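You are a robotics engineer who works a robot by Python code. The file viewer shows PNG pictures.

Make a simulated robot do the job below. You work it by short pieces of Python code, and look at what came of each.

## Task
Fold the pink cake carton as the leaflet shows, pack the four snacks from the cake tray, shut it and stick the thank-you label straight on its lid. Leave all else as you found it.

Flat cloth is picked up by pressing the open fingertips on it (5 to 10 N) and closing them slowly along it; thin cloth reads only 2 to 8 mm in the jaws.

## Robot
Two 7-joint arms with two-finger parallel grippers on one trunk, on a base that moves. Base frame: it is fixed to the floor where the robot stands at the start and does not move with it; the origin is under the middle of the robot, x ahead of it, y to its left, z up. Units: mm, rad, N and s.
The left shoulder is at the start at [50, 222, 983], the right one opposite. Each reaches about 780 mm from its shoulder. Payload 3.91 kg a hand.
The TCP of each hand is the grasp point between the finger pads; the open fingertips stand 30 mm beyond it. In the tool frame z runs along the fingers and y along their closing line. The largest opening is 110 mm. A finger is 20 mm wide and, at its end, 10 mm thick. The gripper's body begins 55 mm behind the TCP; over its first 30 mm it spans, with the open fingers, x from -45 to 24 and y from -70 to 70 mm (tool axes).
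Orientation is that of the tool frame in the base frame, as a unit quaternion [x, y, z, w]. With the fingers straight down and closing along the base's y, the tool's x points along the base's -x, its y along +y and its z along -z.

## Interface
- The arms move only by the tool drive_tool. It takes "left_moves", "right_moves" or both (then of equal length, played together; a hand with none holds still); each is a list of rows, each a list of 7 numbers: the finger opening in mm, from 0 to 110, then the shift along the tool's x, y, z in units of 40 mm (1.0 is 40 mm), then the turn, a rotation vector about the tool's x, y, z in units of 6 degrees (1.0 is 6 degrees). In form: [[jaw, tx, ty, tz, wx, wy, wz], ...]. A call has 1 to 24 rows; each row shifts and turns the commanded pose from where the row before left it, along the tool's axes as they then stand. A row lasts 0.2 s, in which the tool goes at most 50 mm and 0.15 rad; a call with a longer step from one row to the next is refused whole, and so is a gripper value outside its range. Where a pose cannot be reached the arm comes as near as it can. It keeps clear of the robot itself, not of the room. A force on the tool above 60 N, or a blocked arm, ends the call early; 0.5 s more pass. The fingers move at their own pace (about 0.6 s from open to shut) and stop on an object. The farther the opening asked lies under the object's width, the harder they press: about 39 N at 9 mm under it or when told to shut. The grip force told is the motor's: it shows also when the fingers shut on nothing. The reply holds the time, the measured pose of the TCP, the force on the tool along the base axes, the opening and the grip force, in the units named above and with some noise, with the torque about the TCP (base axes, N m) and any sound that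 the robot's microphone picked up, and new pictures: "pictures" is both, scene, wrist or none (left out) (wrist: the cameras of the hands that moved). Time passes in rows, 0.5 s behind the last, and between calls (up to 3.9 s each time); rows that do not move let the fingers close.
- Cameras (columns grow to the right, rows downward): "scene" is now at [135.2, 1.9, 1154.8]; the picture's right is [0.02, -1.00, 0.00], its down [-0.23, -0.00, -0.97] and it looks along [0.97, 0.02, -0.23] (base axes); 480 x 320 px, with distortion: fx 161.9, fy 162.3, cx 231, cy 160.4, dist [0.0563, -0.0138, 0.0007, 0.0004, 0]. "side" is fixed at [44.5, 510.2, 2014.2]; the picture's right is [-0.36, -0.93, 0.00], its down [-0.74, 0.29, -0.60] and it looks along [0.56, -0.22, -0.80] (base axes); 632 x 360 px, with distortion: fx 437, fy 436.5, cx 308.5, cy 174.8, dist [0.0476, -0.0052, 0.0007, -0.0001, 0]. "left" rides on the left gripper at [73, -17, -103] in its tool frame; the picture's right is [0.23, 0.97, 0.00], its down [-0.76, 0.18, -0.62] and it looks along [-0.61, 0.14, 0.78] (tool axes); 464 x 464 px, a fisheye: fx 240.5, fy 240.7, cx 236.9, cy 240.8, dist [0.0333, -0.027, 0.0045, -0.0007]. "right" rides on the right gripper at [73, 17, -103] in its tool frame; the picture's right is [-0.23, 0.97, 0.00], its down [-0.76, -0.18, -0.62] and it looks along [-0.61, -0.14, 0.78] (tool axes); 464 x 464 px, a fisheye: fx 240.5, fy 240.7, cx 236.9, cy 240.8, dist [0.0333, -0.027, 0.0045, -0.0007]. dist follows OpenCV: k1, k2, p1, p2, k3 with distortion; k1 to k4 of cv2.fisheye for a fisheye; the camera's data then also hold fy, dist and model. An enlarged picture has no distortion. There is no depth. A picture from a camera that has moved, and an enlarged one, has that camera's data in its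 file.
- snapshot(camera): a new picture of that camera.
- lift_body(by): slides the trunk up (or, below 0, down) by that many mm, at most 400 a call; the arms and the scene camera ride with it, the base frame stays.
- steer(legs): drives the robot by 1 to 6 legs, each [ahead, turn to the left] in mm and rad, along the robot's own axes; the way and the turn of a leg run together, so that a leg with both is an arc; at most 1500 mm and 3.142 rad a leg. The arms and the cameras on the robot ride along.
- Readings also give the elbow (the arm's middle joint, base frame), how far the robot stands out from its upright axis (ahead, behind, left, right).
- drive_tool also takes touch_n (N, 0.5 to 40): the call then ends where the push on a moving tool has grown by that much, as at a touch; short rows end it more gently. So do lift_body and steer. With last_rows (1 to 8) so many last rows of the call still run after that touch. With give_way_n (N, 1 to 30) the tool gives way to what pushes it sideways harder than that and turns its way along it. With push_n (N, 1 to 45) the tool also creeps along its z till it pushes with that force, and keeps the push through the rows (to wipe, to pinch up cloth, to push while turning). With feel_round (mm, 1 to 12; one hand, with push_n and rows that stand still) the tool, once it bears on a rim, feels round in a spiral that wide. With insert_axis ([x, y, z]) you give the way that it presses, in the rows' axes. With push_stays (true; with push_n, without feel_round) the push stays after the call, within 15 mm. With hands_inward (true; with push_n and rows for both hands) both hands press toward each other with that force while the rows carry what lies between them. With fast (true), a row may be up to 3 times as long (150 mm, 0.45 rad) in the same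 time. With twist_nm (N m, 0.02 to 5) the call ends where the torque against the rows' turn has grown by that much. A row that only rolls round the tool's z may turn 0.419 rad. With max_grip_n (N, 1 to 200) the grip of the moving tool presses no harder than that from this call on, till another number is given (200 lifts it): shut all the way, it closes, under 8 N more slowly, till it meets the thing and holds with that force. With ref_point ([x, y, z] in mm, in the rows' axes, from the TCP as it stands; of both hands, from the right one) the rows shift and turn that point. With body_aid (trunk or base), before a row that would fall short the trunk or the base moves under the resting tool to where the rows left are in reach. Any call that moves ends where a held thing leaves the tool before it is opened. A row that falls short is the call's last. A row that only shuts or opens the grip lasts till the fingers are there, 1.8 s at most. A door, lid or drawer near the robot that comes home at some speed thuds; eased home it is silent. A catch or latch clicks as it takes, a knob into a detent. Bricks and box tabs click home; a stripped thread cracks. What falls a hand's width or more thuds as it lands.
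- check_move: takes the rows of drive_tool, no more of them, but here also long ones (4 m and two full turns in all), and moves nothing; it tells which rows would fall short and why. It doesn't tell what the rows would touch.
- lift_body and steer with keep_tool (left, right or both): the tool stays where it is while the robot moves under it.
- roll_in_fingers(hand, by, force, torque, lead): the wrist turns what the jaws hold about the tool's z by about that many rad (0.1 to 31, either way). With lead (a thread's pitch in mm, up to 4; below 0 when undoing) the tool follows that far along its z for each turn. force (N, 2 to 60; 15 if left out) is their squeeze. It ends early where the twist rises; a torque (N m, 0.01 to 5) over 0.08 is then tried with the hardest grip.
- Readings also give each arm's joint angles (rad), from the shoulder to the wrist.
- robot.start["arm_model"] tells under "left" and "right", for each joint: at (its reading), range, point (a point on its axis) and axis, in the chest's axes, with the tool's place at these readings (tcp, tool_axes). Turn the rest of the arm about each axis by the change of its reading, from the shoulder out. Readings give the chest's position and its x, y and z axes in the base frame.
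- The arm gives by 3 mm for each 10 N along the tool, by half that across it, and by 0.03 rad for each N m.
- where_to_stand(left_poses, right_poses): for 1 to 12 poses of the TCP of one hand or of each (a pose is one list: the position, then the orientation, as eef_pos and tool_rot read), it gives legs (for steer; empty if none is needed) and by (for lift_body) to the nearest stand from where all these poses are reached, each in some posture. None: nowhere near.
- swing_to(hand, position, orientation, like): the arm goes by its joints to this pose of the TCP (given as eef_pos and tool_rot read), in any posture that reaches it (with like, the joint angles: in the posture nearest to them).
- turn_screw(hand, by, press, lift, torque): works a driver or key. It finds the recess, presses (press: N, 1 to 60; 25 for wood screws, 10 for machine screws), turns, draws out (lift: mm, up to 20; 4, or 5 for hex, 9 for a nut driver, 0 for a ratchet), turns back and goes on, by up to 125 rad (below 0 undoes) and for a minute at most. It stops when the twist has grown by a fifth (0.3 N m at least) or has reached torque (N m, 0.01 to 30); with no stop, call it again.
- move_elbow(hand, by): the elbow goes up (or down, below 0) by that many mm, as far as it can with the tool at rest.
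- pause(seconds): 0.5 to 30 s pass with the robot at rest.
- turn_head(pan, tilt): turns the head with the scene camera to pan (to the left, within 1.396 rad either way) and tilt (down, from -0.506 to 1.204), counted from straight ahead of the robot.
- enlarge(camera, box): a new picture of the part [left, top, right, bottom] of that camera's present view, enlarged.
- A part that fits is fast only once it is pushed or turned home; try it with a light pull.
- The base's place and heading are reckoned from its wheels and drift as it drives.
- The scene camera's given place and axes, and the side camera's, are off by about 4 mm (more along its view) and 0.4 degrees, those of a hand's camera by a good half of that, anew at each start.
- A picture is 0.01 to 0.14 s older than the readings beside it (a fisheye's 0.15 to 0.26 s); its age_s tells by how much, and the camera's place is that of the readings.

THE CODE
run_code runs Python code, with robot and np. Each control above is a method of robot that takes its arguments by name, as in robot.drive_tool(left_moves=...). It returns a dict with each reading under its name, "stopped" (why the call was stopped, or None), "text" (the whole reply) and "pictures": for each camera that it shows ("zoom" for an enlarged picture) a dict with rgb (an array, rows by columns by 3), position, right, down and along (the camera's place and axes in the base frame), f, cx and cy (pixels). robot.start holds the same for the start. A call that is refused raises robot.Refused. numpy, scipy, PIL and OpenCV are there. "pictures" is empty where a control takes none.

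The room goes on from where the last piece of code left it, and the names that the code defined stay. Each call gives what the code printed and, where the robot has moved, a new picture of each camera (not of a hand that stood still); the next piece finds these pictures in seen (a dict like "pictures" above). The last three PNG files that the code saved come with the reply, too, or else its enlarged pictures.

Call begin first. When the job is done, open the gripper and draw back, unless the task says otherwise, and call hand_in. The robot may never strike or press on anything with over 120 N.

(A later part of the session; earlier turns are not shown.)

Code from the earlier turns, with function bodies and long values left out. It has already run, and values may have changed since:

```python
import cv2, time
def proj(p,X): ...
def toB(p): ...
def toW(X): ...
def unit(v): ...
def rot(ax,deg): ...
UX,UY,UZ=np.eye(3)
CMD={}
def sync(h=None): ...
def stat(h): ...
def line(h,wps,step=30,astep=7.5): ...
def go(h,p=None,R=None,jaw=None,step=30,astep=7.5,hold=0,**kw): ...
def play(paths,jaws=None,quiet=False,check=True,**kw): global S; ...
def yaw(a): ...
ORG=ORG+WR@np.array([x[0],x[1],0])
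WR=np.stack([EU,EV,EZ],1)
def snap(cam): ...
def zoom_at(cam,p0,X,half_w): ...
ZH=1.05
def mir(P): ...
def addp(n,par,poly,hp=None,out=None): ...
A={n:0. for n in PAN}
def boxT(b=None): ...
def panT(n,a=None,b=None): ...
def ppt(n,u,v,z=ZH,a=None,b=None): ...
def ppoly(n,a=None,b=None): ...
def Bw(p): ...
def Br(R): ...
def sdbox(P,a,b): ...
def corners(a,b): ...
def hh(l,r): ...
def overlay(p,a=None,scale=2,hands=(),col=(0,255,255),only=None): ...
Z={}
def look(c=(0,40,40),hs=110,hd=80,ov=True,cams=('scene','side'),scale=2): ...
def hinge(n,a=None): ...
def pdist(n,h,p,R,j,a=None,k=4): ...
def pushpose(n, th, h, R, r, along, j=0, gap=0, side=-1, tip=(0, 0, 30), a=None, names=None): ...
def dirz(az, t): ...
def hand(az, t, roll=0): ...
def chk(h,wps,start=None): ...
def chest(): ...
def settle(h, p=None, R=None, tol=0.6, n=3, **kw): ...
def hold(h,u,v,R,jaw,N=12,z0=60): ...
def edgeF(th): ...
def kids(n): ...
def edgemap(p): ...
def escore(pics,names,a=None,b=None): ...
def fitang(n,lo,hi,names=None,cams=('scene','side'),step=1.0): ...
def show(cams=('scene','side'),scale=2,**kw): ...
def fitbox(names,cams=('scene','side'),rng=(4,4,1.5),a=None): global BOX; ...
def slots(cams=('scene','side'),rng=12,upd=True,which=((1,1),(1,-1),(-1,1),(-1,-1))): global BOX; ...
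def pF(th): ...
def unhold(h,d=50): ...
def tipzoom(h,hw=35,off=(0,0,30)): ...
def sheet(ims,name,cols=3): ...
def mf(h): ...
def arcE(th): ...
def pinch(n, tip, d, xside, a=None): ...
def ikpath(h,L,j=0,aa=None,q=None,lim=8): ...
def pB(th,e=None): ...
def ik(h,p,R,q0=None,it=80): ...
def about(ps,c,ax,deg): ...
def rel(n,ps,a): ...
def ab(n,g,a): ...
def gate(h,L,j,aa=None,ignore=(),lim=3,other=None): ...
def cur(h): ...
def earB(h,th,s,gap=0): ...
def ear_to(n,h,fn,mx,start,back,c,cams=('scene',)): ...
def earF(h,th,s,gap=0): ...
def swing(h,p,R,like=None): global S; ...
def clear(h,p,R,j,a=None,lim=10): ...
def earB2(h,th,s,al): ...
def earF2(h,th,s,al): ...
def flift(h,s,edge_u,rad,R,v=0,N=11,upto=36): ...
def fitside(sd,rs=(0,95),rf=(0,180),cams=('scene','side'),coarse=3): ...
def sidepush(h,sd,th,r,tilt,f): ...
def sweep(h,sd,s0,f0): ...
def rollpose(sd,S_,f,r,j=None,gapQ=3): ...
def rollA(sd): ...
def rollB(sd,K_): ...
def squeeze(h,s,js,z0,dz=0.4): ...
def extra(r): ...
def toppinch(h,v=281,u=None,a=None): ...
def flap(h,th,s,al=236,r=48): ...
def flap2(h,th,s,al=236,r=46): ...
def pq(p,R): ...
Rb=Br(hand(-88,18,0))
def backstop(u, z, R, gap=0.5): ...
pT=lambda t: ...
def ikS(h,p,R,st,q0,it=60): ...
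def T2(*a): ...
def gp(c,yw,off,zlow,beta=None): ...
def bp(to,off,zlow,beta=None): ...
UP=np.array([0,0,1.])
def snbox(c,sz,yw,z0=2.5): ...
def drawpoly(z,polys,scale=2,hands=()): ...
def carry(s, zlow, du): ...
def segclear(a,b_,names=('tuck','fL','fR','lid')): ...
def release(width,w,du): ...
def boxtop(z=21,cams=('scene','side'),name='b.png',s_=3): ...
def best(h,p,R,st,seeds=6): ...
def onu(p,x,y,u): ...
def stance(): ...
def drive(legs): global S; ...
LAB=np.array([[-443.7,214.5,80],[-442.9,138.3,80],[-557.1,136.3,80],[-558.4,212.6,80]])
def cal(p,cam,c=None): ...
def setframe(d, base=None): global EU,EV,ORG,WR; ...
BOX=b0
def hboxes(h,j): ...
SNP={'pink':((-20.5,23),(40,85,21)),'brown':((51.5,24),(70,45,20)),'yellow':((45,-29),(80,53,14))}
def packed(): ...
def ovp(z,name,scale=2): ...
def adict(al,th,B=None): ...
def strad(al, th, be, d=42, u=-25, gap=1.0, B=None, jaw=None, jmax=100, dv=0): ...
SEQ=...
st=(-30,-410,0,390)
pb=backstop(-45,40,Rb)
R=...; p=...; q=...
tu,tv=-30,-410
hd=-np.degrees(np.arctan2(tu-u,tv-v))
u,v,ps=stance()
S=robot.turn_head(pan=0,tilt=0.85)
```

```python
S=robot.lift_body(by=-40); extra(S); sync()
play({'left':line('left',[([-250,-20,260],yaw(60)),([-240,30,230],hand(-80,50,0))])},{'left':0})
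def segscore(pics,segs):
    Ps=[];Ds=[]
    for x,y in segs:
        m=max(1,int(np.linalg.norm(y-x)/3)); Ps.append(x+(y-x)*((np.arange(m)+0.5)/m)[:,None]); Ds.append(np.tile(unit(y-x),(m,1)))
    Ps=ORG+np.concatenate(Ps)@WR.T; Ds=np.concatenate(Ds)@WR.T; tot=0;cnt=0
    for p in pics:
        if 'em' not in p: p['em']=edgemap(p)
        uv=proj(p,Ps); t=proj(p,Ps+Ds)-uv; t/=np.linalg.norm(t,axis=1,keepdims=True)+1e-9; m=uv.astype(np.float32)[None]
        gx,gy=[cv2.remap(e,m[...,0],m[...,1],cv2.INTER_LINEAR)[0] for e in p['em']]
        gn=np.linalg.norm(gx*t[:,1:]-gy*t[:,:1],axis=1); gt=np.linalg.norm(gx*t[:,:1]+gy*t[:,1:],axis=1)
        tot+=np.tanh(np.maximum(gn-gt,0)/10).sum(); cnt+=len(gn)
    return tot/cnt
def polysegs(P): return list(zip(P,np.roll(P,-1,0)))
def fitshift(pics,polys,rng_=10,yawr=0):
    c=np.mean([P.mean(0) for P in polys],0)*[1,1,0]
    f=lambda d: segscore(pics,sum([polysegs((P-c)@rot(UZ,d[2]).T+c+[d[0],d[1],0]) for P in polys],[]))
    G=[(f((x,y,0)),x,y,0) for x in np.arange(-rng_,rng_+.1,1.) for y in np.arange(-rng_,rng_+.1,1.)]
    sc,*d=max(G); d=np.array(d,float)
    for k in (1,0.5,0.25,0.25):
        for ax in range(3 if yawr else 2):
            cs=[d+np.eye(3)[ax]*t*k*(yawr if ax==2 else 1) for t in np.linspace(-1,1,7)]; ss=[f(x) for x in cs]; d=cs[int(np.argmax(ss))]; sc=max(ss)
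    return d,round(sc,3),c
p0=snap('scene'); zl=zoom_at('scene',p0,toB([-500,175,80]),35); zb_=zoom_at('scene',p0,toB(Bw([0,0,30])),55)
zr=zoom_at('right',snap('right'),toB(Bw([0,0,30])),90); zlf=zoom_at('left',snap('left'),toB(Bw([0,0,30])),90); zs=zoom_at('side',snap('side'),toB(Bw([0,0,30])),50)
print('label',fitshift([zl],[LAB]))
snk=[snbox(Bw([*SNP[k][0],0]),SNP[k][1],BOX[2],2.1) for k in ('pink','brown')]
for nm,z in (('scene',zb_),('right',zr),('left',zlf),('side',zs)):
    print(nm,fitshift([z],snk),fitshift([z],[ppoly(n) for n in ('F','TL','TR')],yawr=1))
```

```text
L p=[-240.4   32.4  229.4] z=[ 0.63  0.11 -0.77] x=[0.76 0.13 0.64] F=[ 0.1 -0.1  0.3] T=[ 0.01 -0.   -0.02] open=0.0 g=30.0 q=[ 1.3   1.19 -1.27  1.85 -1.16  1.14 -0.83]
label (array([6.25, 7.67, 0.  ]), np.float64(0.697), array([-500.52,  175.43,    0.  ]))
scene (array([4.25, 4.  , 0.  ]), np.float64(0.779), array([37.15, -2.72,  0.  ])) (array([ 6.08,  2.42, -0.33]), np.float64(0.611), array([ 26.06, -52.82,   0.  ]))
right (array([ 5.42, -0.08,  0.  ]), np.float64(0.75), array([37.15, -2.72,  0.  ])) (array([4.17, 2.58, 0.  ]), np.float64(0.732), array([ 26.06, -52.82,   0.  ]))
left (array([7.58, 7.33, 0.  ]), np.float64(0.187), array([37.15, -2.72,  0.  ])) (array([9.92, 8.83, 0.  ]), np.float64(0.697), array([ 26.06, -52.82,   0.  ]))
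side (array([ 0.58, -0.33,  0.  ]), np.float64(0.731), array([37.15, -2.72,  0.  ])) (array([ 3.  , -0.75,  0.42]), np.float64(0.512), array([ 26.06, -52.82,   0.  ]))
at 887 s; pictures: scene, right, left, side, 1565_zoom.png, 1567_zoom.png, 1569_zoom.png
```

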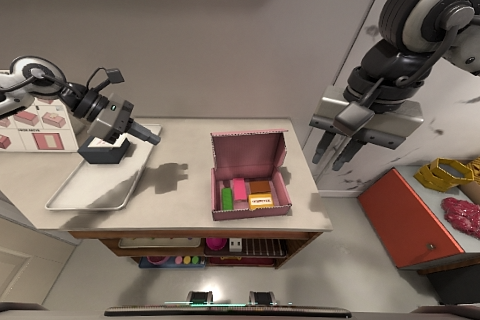

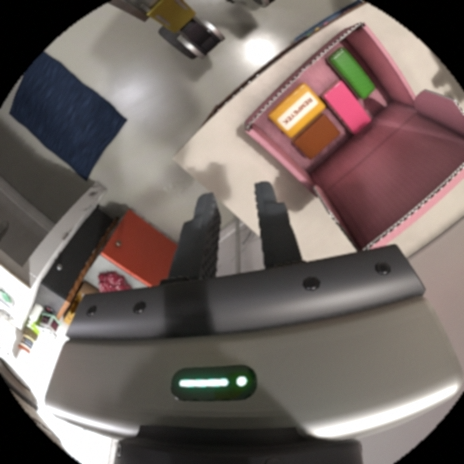

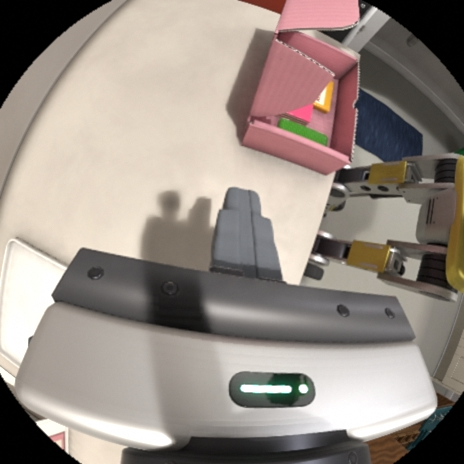

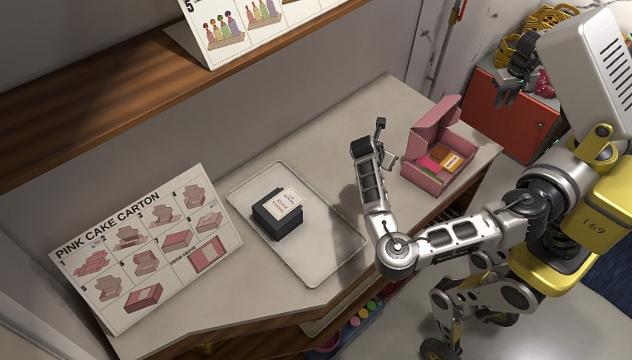

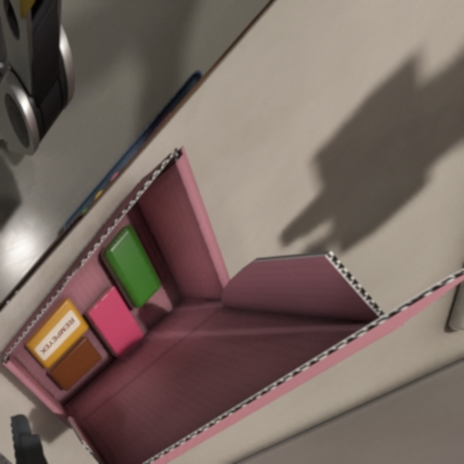

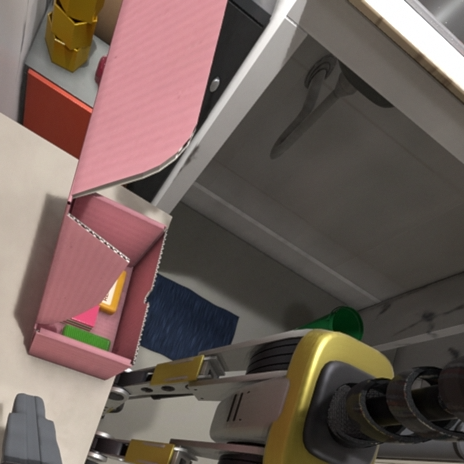

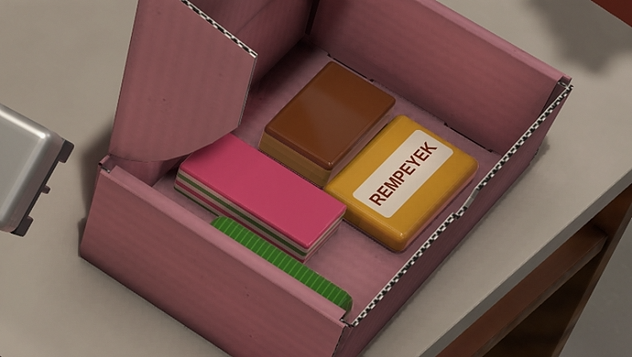

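```python
setframe([4.3,3.1,-0.5]); sync()
Rb=Br(hand(-88,18,0)); nb=Br(np.eye(3))[:,1]
def backstop(u,z,R,gap=0.5,a=None):
    p=Bw([u,120,z])-R@[0,0,30]
    for it in range(60):
        d=min(pdist(m,'left',p,R,0,a) for m in ('B','lid','fL','SL','TL'))-gap
        if d<0.1: break
        p=p-nb*d*0.9
    return p
pb=backstop(-49,38,Rb); print(pb,clear('left',pb,Rb,0,None,10))
wl=[([-215,60,190],Rb),(pb+nb*25-Rb[:,2]*90,Rb),(pb+nb*20,Rb),(pb+nb*4,Rb)]
L=line('left',wl)
if gate('left',L,0,other=cur('right')):
    play({'left':L},{'left':0}); settle('left',pb+nb*2.5,Rb,n=1)
    p,R,j,a=strad(86,62,-22,jaw=75)
    w=[([150,20,345],Br(yaw(-70))),(p-R[:,2]*75,R),(p-R[:,2]*20,R)]
    L=line('right',w); print(chk('right',w))
    if gate('right',L,75,other=cur('left')):
        play({'right':L},{'right':75}); settle('right',p-R[:,2]*15,R,n=1)
look((10,10,140),100,95)
```

```text
[-62.04  62.3   47.27] {'B': (0.5, 'fin+'), 'lid': (6.6, 'fin+'), 'eBL': (0.6, 'fin+'), 'SL': (4.3, 'fin+'), 'TL': (8.7, 'fin+'), 'IL': (8.3, 'fin+'), 'fL': (9.1, 'fin+')}
clear {'hand': (297.9, 'cam', 'rail', 13), 'B': (4.5, 'fin+', 13), 'eBL': (4.6, 'fin+', 13), 'SL': (8.3, 'fin+', 13), 'TL': (9.4, 'rail', 12), 'lid': (8.2, 'fin+', 13), 'IL': (12.3, 'fin+', 13), 'fL': (10.3, 'fin+', 13)}
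L p=[-62.1  66.1  48.3] z=[ 0.94  0.12 -0.31] x=[0.31 0.04 0.95] F=[ 0.4 -0.1  0. ] T=[ 0.03 -0.03  0.01] open=0.0 g=30.3 q=[ 0.76  0.58 -1.21  1.28 -0.74  0.73 -1.68]
L p=[-60.6  63.2  46.3] z=[ 0.94  0.12 -0.31] x=[0.31 0.04 0.95] F=[0.2 0.3 0.6] T=[-0.01  0.   -0.01] open=0.0 g=30.4 q=[ 0.75  0.58 -1.21  1.28 -0.74  0.73 -1.69]
every row is in reach
clear {'hand': (108.8, 'cam', 'tip+', 12), 'tuck': (2.2, 'tip-', 12)}
at 891 s; pictures: scene, left, side, a.png, b.png
```

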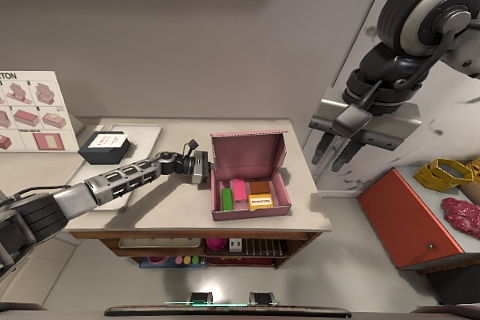

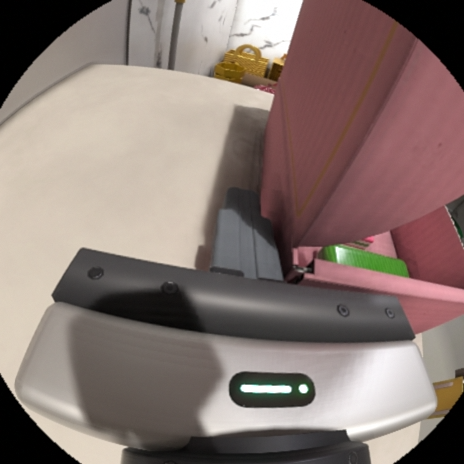

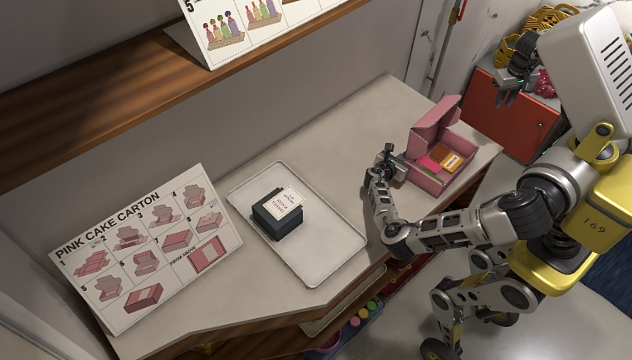

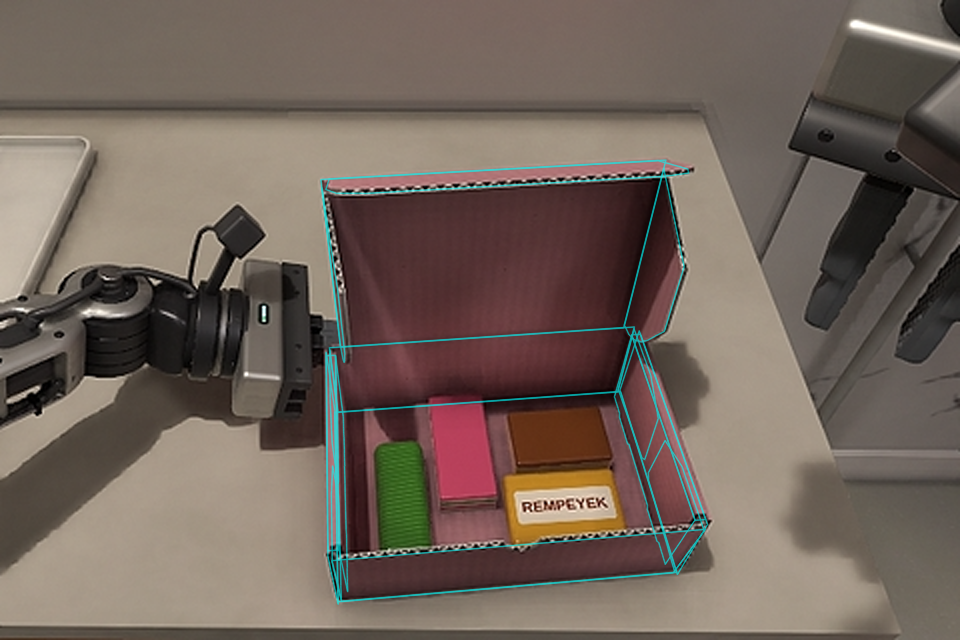

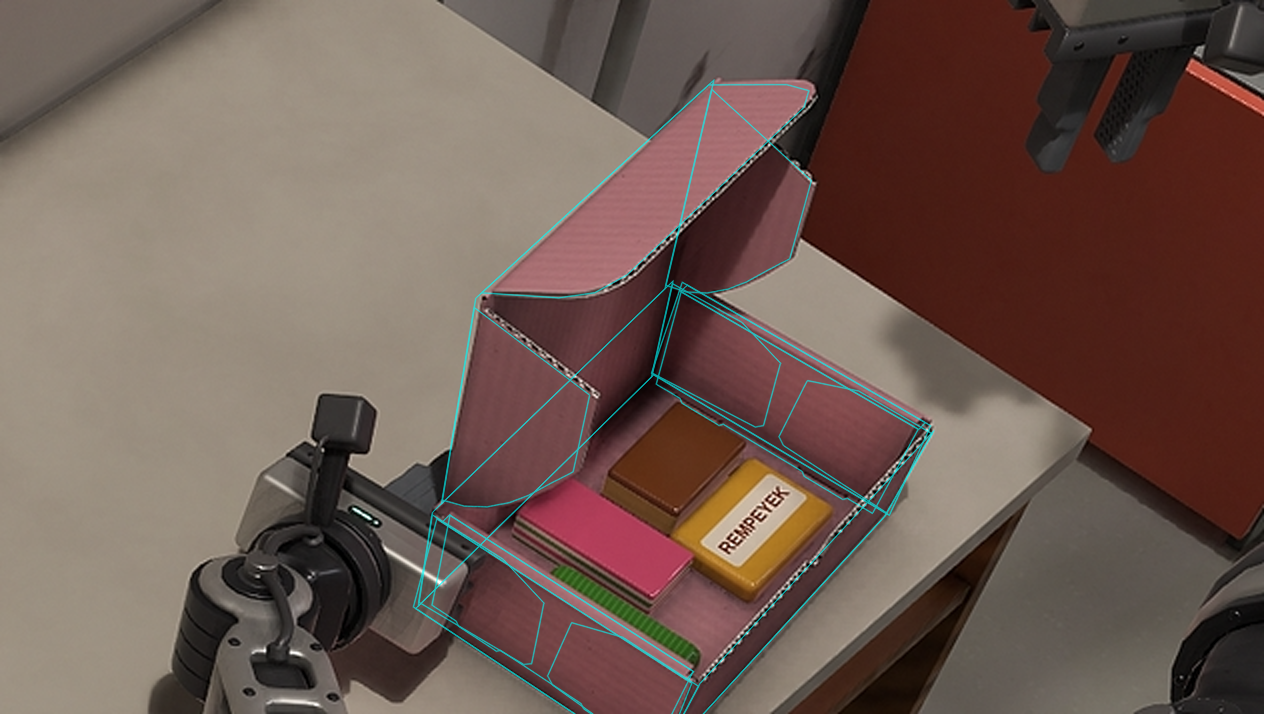

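```python
fitang('lid',-6,8,names=['lid','fR','fL'],step=0.5); fitang('tuck',55,72,step=0.5)
AL0=180-A['B']-A['lid']; print(AL0)
SEQ=[(AL0,A['tuck'],-26),(AL0-0.5,68,-26),(AL0-1,74,-26),(89,80,-25),(84,82,-23),(78,84,-20),(70,85,-16),(63,86,-13)]
for al,th,be in SEQ:
    p,R,j,a=strad(al,th,be); print(al,th,p.round(1),j,clear('right',p,R,max(j,50),a,5))
p,R,j,a=strad(*SEQ[0],jaw=60)
w=[([150,20,345],Br(yaw(-70))),(p-R[:,2]*75,R),(p-R[:,2]*20,R)]
L=line('right',w); print(chk('right',w))
if gate('right',L,60,other=cur('left')):
    play({'right':L},{'right':60}); settle('right',p-R[:,2]*8,R,n=1)
look((10,10,170),100,95)
```

```text
lid 1.5 score 0.49 median 0.334
tuck 61.0 score 0.664 median 0.406
93.0
93.0 61.0 [ -7.7  44.4 263.9] 20.0 {'lid': (4.4, 'tip+'), 'tuck': (-2.3, 'tip-')}
92.5 68 [ -8.3  51.4 253.8] 44.5 {'lid': (4.1, 'tip+'), 'tuck': (0.2, 'tip-')}
92.0 74 [ -8.1  49.2 249. ] 46.5 {'lid': (3.1, 'tip+'), 'tuck': (0.3, 'tip-')}
89 80 [ -7.4  40.6 242.9] 48.5 {'lid': (2.2, 'tip+'), 'tuck': (0.5, 'tip-')}
84 82 [ -6.2  27.5 237.9] 50.0 {'lid': (1.5, 'tip+'), 'tuck': (0.6, 'tip-')}
78 84 [ -4.9  12.7 231.1] 52.0 {'lid': (2.0, 'tip+'), 'tuck': (0.8, 'tip-')}
70 85 [ -3.2  -5.8 221.1] 54.5 {'lid': (1.4, 'tip+'), 'tuck': (0.9, 'tip-')}
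63 86 [ -2.  -19.8 209.9] 57.5 {'lid': (1.3, 'tip+'), 'tuck': (1.0, 'tip-')}
right hand would fall short: row 2 (row 2: joint 6 at its end (1 is at the shoulder); short by 9.0 mm and 0.035 rad; another posture of the arm reaches the last pose; with body_aid the robot looks for a place from which the rows are in reach)
clear {'hand': (112.0, 'cam', 'tip+', 13)}
Traceback (most recent call last):
  File "code149", line 11, in <module>
    play({'right':L},{'right':60}); settle('right',p-R[:,2]*8,R,n=1)
    ~~~~^^^^^^^^^^^^^^^^^^^^^^^^^^
  File "code17", line 14, in play
    if 'every row is in reach' not in c['text']: raise Short(f'chunk {i}: '+c['text'])
                                                 ^^^^^^^^^^^^^^^^^^^^^^^^^^^^^^^^^^^^^
Short: chunk 0: right hand would fall short: row 12 (row 12: joint 3, 6 at its end (1 is at the shoulder); short by 7.0 mm and 0.017 rad; another posture of the arm reaches the last pose; with body_aid the robot looks for a place from which the rows are in reach)
at 891 s; pictures: scene, side
```

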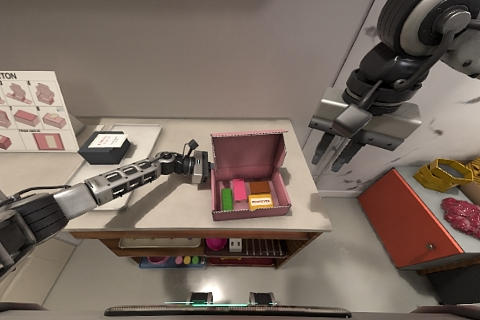

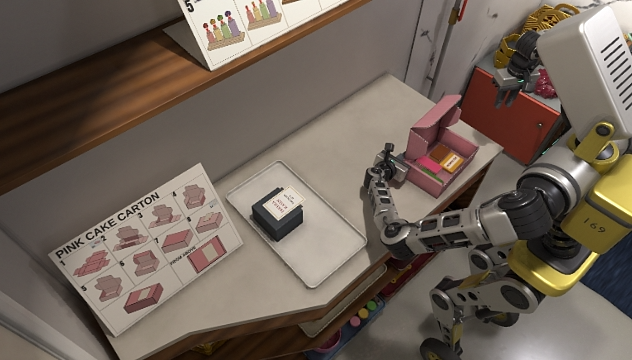

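```python
SEQ=[(93,61,-17),(92.5,68,-17),(92,74,-17),(89,80,-17),(84,82,-17),(78,84,-16),(70,85,-14),(63,86,-12)]
for al,th,be in SEQ:
    p,R,j,a=strad(al,th,be,jaw=58); print(al,th,p.round(1),j,clear('right',p,R,j,a,15))
p,R,j,a=strad(*SEQ[0],jaw=58)
w=[([150,20,335],Br(yaw(-70))),(p+UP*55,R),(p+UP*20,R)]
L=line('right',w); print(chk('right',w))
if gate('right',L,58,other=cur('left')):
    play({'right':L},{'right':58}); settle('right',p+UP*10,R,n=1)
look((10,10,170),100,95)
```

```text
93 61 [ -9.   58.7 261.5] 58 {'tuck': (-1.6, 'tip-')}
92.5 68 [ -8.6  54.7 256.8] 58 {'tuck': (-1.0, 'tip-')}
92 74 [ -8.4  51.6 252.4] 58 {'lid': (15.0, 'tip+'), 'tuck': (-0.2, 'tip-')}
89 80 [ -7.5  42.4 246.1] 58 {'lid': (13.0, 'tip+'), 'tuck': (0.3, 'tip-')}
84 82 [ -6.4  29.3 240.3] 58 {'lid': (10.9, 'tip+'), 'tuck': (0.5, 'tip-')}
78 84 [ -5.   14.1 232.7] 58 {'lid': (8.6, 'tip+'), 'tuck': (0.7, 'tip-')}
70 85 [ -3.3  -4.8 221.9] 58 {'lid': (5.3, 'tip+'), 'tuck': (0.8, 'tip-')}
63 86 [ -2.  -19.9 210.5] 58 {'lid': (2.2, 'tip+'), 'tuck': (1.0, 'tip-')}
every row is in reach
clear {'hand': (119.2, 'cam', 'tip+', 12), 'tuck': (14.5, 'tip-', 12)}
R p=[ -8.7  57.6 282.2] z=[ 0.03 -0.29 -0.96] x=[-1.  -0.1 -0. ] F=[-0.3  0.4 -0.3] T=[0.01 0.01 0.  ] open=58.2 g=0.0 q=[ 1.78  0.11 -1.67  1.05 -1.13  1.81 -0.7 ]
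R p=[ -8.2  58.3 270.7] z=[ 0.03 -0.29 -0.96] x=[-1.   -0.09 -0.  ] F=[-0.8  0.3  0.7] T=[0.02 0.02 0.03] open=58.2 g=0.1 q=[ 1.76  0.11 -1.67  1.05 -1.14  1.79 -0.69]
at 894 s; pictures: scene, right, side, a.png, b.png
```

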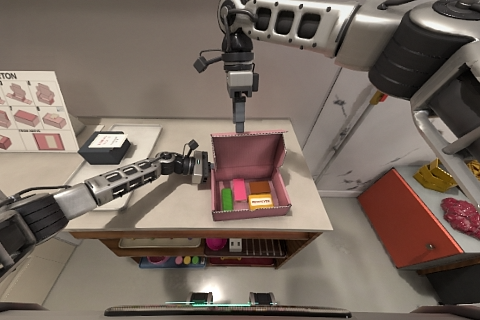

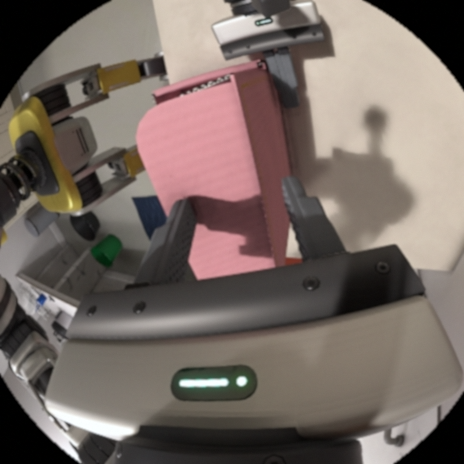

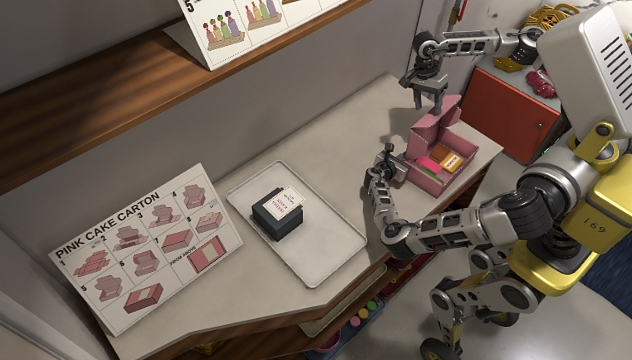

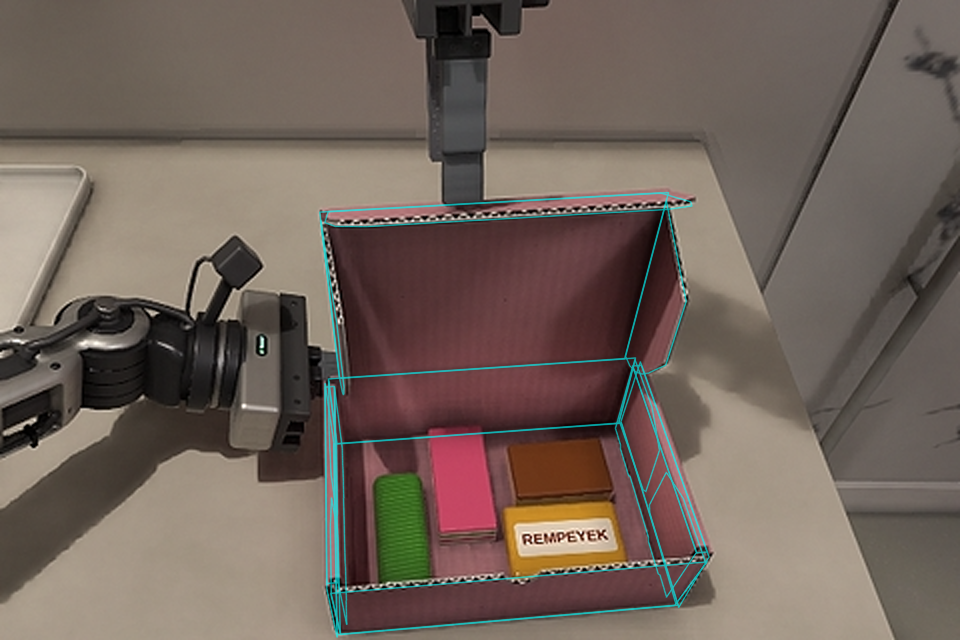

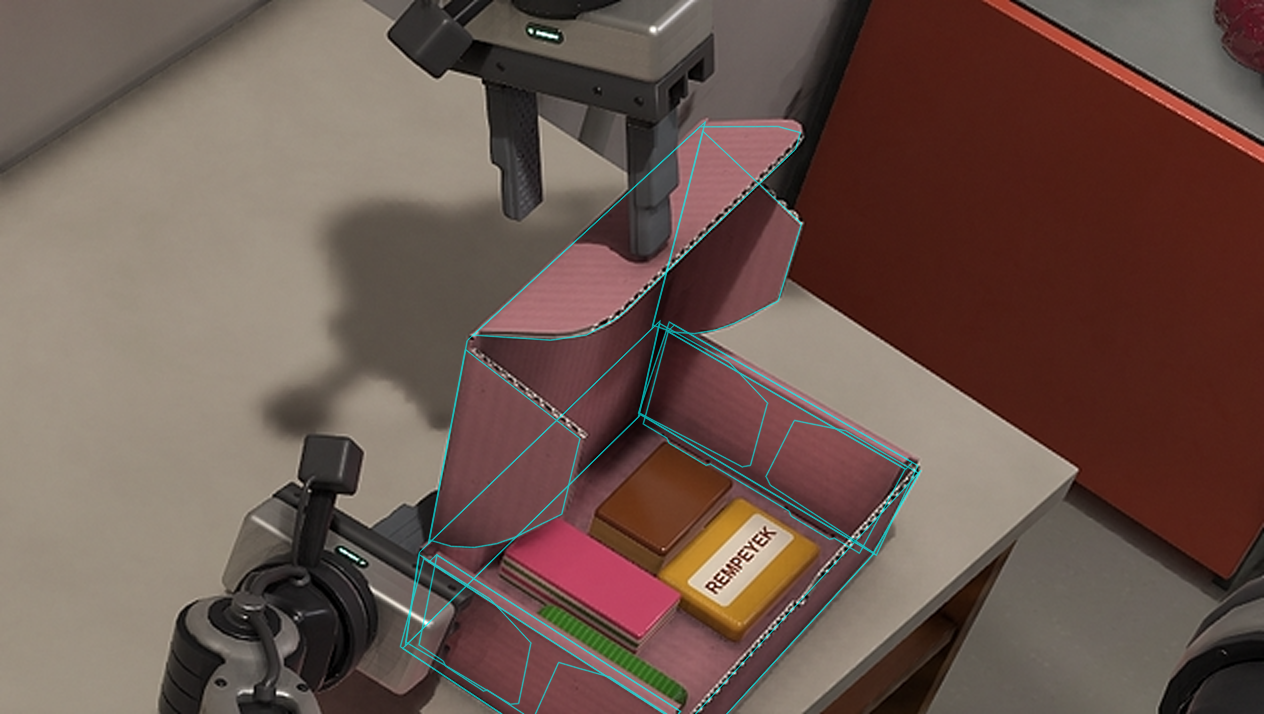

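```python
def seqpath(SQ,jaw,step=5,**kw):
    W_=[strad(al,th,be,jaw=jaw,**kw)[:2] for al,th,be in SQ]
    return line('right',W_,step=step,astep=3)
L=seqpath(SEQ[:7],58,step=7)
play({'right':L+[L[-1]]*2}); stat('left')
A.update(adict(70,85))
def fitlid(al,th,rb=(5,5,2),cams=('scene','side','right')):
    Z['right']=zoom_at('right',snap('right'),toB(ppt('tuck',-70,300)),150)
    fitbox(['F','SR','SL','TR','TL','floor'],rng=rb)
    best_=(-1,)
    for B_ in (85.5,87,88.5,90):
        for a_ in np.arange(al-6,al+6.1,1):
            sc=escore([Z[c] for c in cams],['lid','fR','fL'],adict(a_,th,B_))
            best_=max(best_,(sc,B_,a_))
    _,B_,a_=best_
    t_=max((escore([Z[c] for c in cams],['tuck'],adict(a_,t,B_)),t) for t in np.arange(th-12,th+12.1,1))[1]
    A.update(adict(a_,t_,B_)); print('B',B_,'alpha',a_,'theta',t_,'tip',(boxT()[0].T@(ppt('tuck',0,359)-boxT()[1]))[1:].round(1))
look((10,0,130),90,85); fitlid(70,85); show(('scene','side','right'))
```

```text
>> lFm [ 0.18  0.45 -0.3 ] | rFm [ 0.43 -0.29  2.7 ]
R p=[ -5.   -5.1 222.4] z=[ 0.02 -0.24 -0.97] x=[-1.   -0.09  0.01] F=[ 1.1 -0.2  3.4] T=[-0.14 -0.    0.03] open=58.5 g=0.7 q=[ 1.73  0.27 -1.72  1.51 -1.19  1.57 -0.45]
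L p=[-60.8  63.2  46.6] z=[ 0.94  0.12 -0.31] x=[0.31 0.04 0.95] F=[ 0.5 -0.2 -0.3] T=[ 0.03 -0.01  0.  ] open=0.0 g=31.0 q=[ 0.75  0.58 -1.21  1.28 -0.74  0.73 -1.69]
BOX [ 24.74 -27.04   5.1 ] 0.489
B 85.5 alpha 70.0 theta 83.0 tip [-35.3 194.4]
at 898 s; pictures: scene, right, side, a.png, b.png, c.png
```

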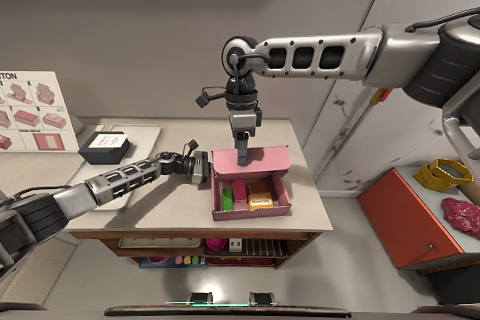

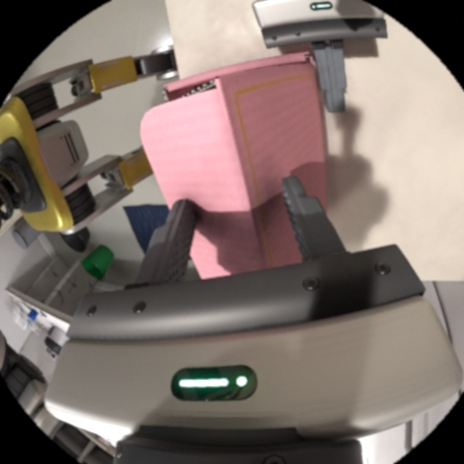

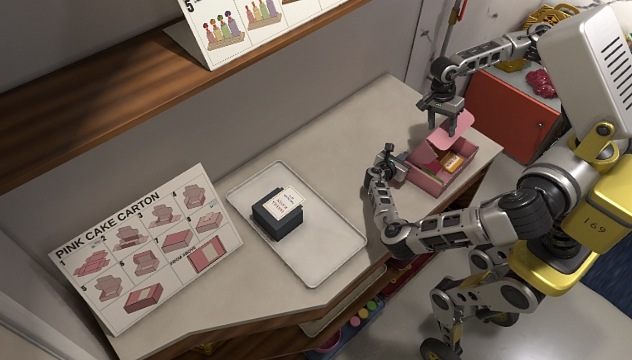

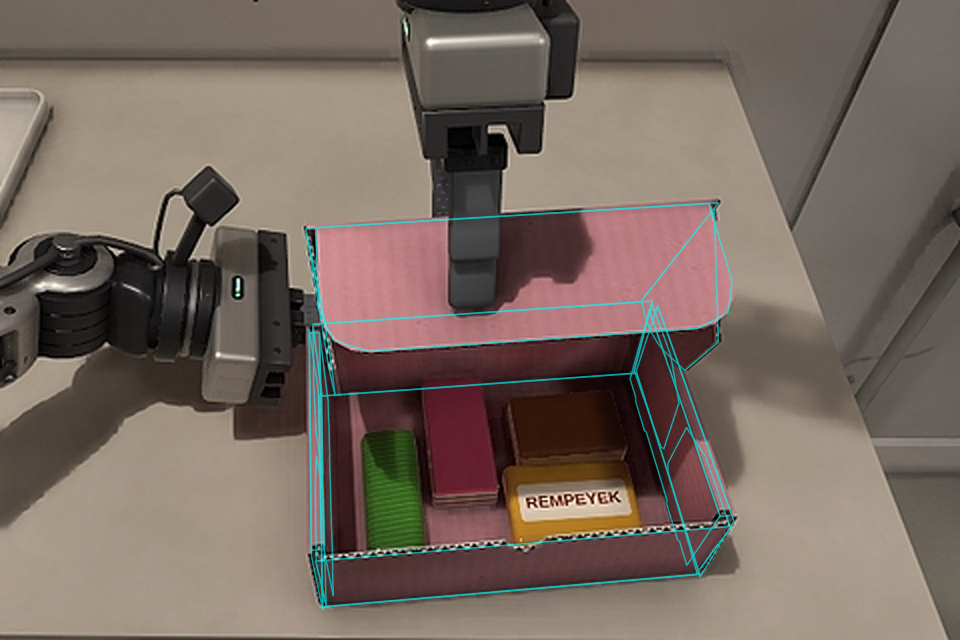

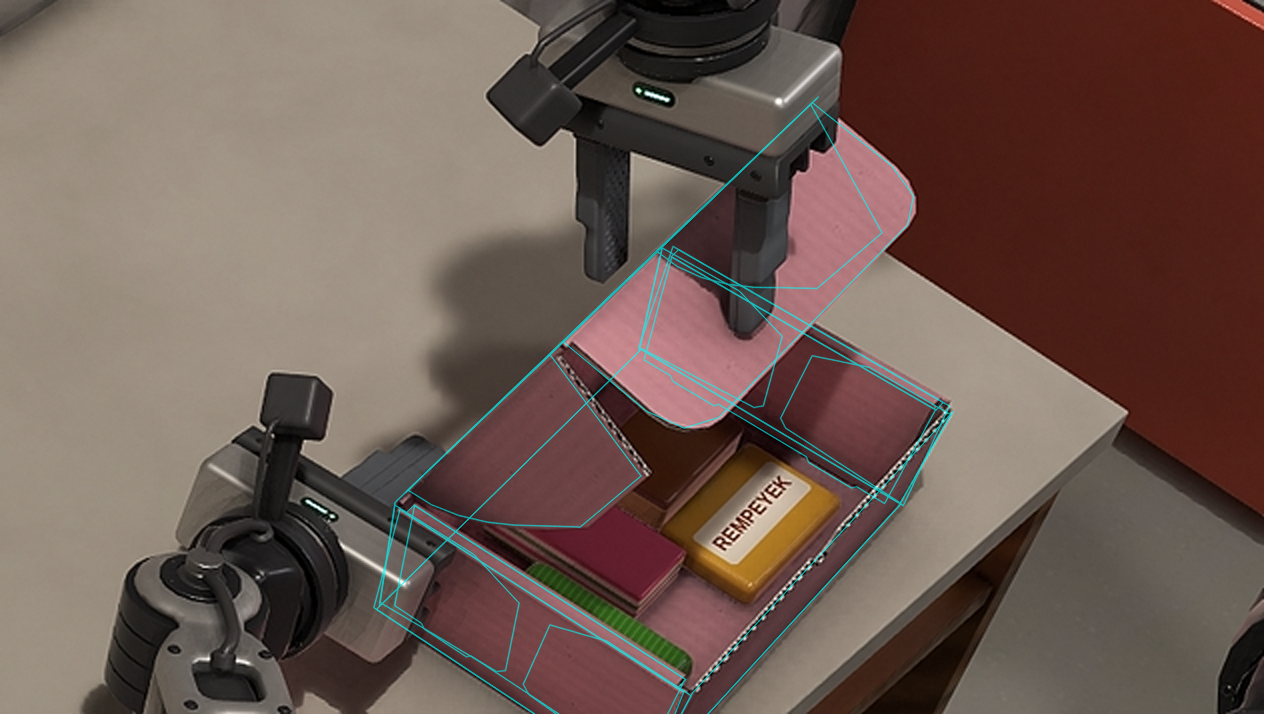

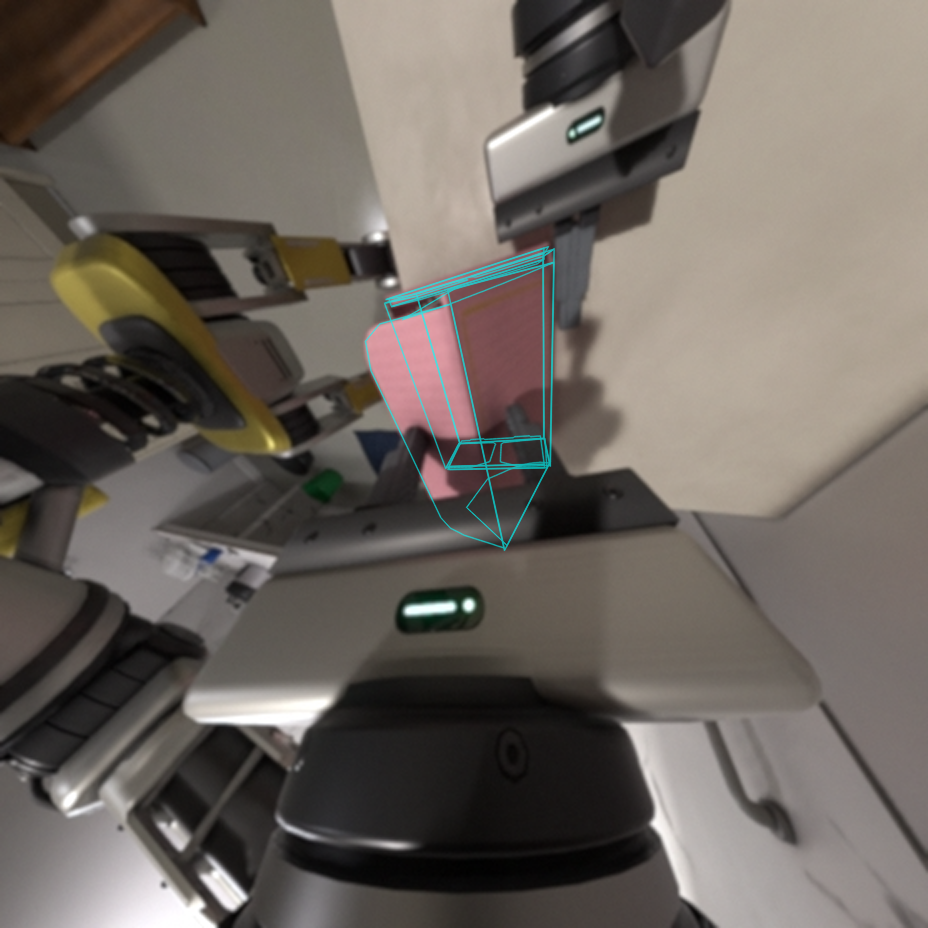

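```python
def beta_for(al,th,jaw=58,gap=2.0,**kw):
    for be in np.arange(-20,45,0.5):
        p,R,j,a=strad(al,th,be,jaw=jaw,**kw)
        if pdist('lid','right',p,R,jaw,a)>=gap and strad(al,th,be,gap=gap,**kw)[2]<=jaw: return be
SQ2=[(al,th,beta_for(al,th)) for al,th in ((64,85),(58,86),(53,87),(48,89))]; print(SQ2)
L=seqpath(SQ2,58,step=6)
play({'right':L+[L[-1]]*2}); stat('left')
look((10,-20,90),80,75); fitlid(48,88); show(('scene','side'))
```

```text
[(64, 85, np.float64(-13.0)), (58, 86, np.float64(-7.0)), (53, 87, np.float64(-2.0)), (48, 89, np.float64(3.0))]
  >> lFm [ 0.23 -0.81 -0.23] | rFm [ 0.24 -1.43  2.87]
R p=[ -0.3 -51.2 185.8] z=[-0.01  0.05 -1.  ] x=[-1.   -0.08  0.01] F=[ 0.5 -0.9  2.8] T=[-0.13 -0.03 -0.01] open=58.5 g=0.3 q=[ 1.76  0.37 -1.81  1.96 -1.53  1.34 -0.09]
L p=[-60.9  63.3  46.6] z=[ 0.94  0.12 -0.31] x=[0.31 0.04 0.95] F=[-0.1 -0.7  0.2] T=[-0.01 -0.02  0.01] open=0.0 g=30.6 q=[ 0.75  0.58 -1.21  1.28 -0.74  0.73 -1.69]
BOX [ 23.96 -28.14   4.67] 0.446
B 87 alpha 50.0 theta 88.0 tip [-68.  143.2]
at 901 s; pictures: scene, right, side, a.png, b.png
```

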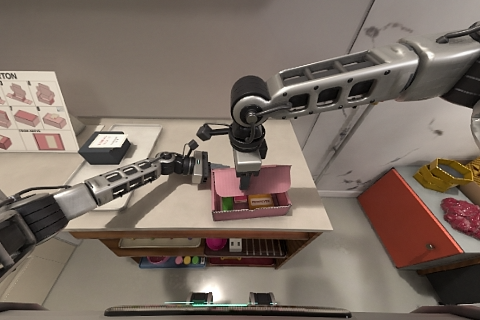

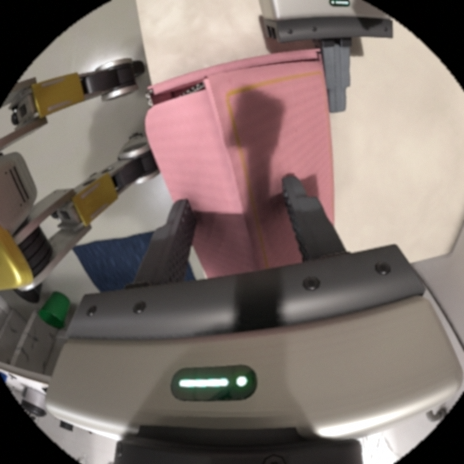

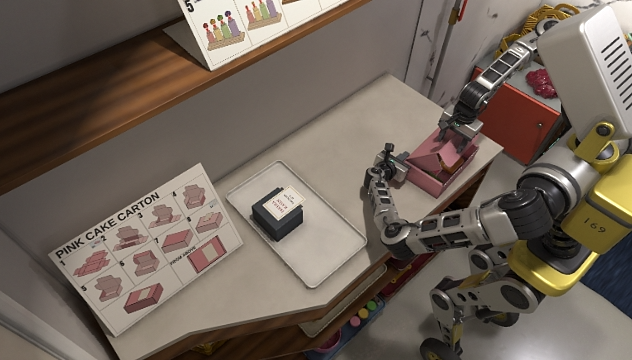

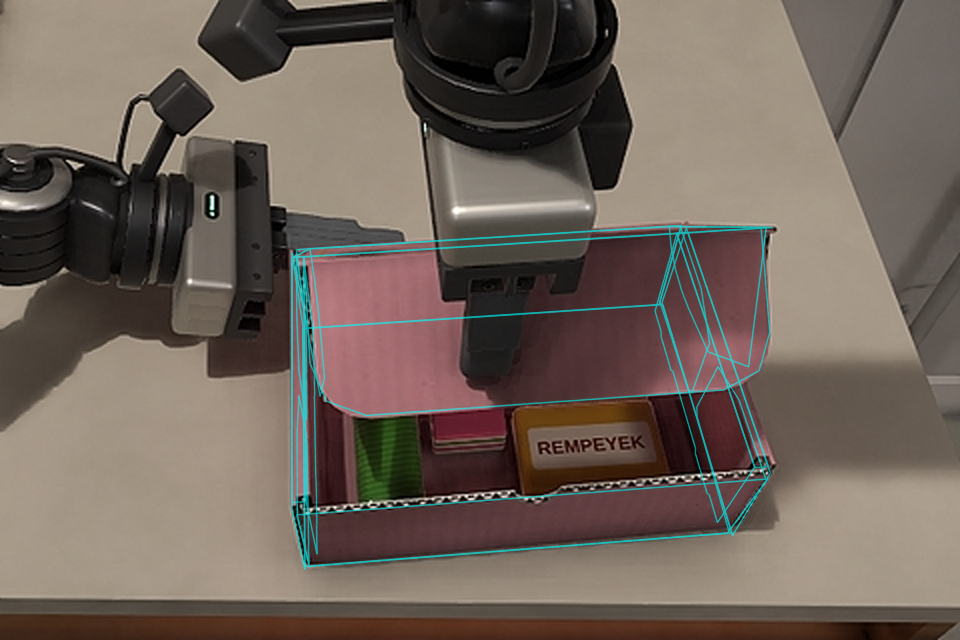

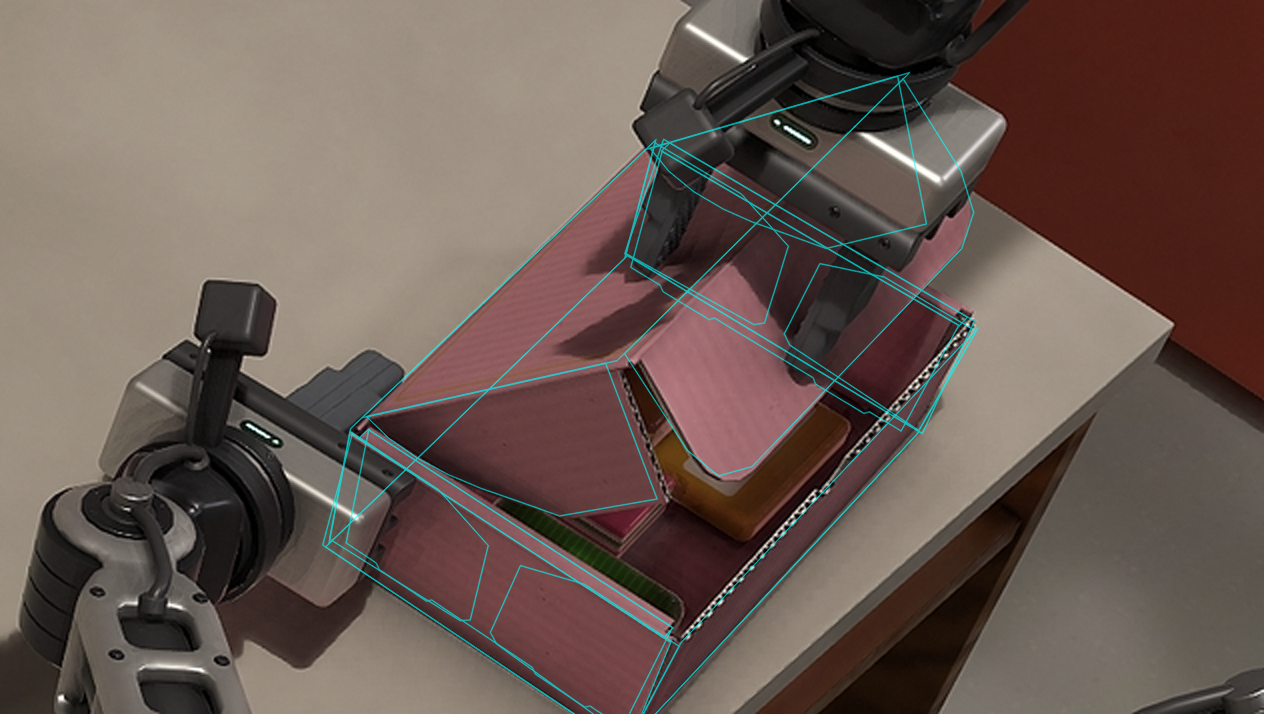

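```python
BOX=np.array([24.3,-27.3,5.1]); A['B']=86
SQ3=[(al,th,beta_for(al,th)) for al,th in ((44,92),(40,95),(36,98),(32,99.5))]; print(SQ3)
L=seqpath(SQ3,58,step=5)
play({'right':L+[L[-1]]*2}); stat('left')
A.update(adict(32,99.5)); print('model tip',(boxT()[0].T@(ppt('tuck',0,359)-boxT()[1]))[1:].round(1))
def closeups():
    Z['side']=zoom_at('side',snap('side'),toB(Bw([-70,-45,80])),45)
    Z['scene']=zoom_at('scene',snap('scene'),toB(Bw([0,-50,80])),62)
    Z['right']=zoom_at('right',snap('right'),toB(Bw([-80,-60,80])),60)
    show(('scene','side','right'))
closeups()
```

```text
[(44, 92, np.float64(7.0)), (40, 95, np.float64(11.0)), (36, 98, np.float64(15.0)), (32, 99.5, np.float64(18.5))]
  >> lFm [0.04 0.2  0.2 ] | rFm [ 0.61 -1.88  2.44]
R p=[  0.8 -71.8 149.8] z=[-0.03  0.32 -0.95] x=[-1.   -0.08  0.01] F=[ 0.3 -2.3  2. ] T=[-0.02 -0.    0.  ] open=58.2 g=1.5 q=[ 1.75  0.33 -1.95  2.19 -1.96  1.29  0.28]
L p=[-60.9  63.3  46.7] z=[ 0.94  0.12 -0.31] x=[0.31 0.04 0.95] F=[ 0.2  0.2 -0.7] T=[0.02 0.03 0.03] open=0.0 g=30.7 q=[ 0.76  0.58 -1.21  1.28 -0.74  0.73 -1.69]
model tip [-69.   88.2]
at 904 s; pictures: scene, right, side, a.png, b.png, c.png
```

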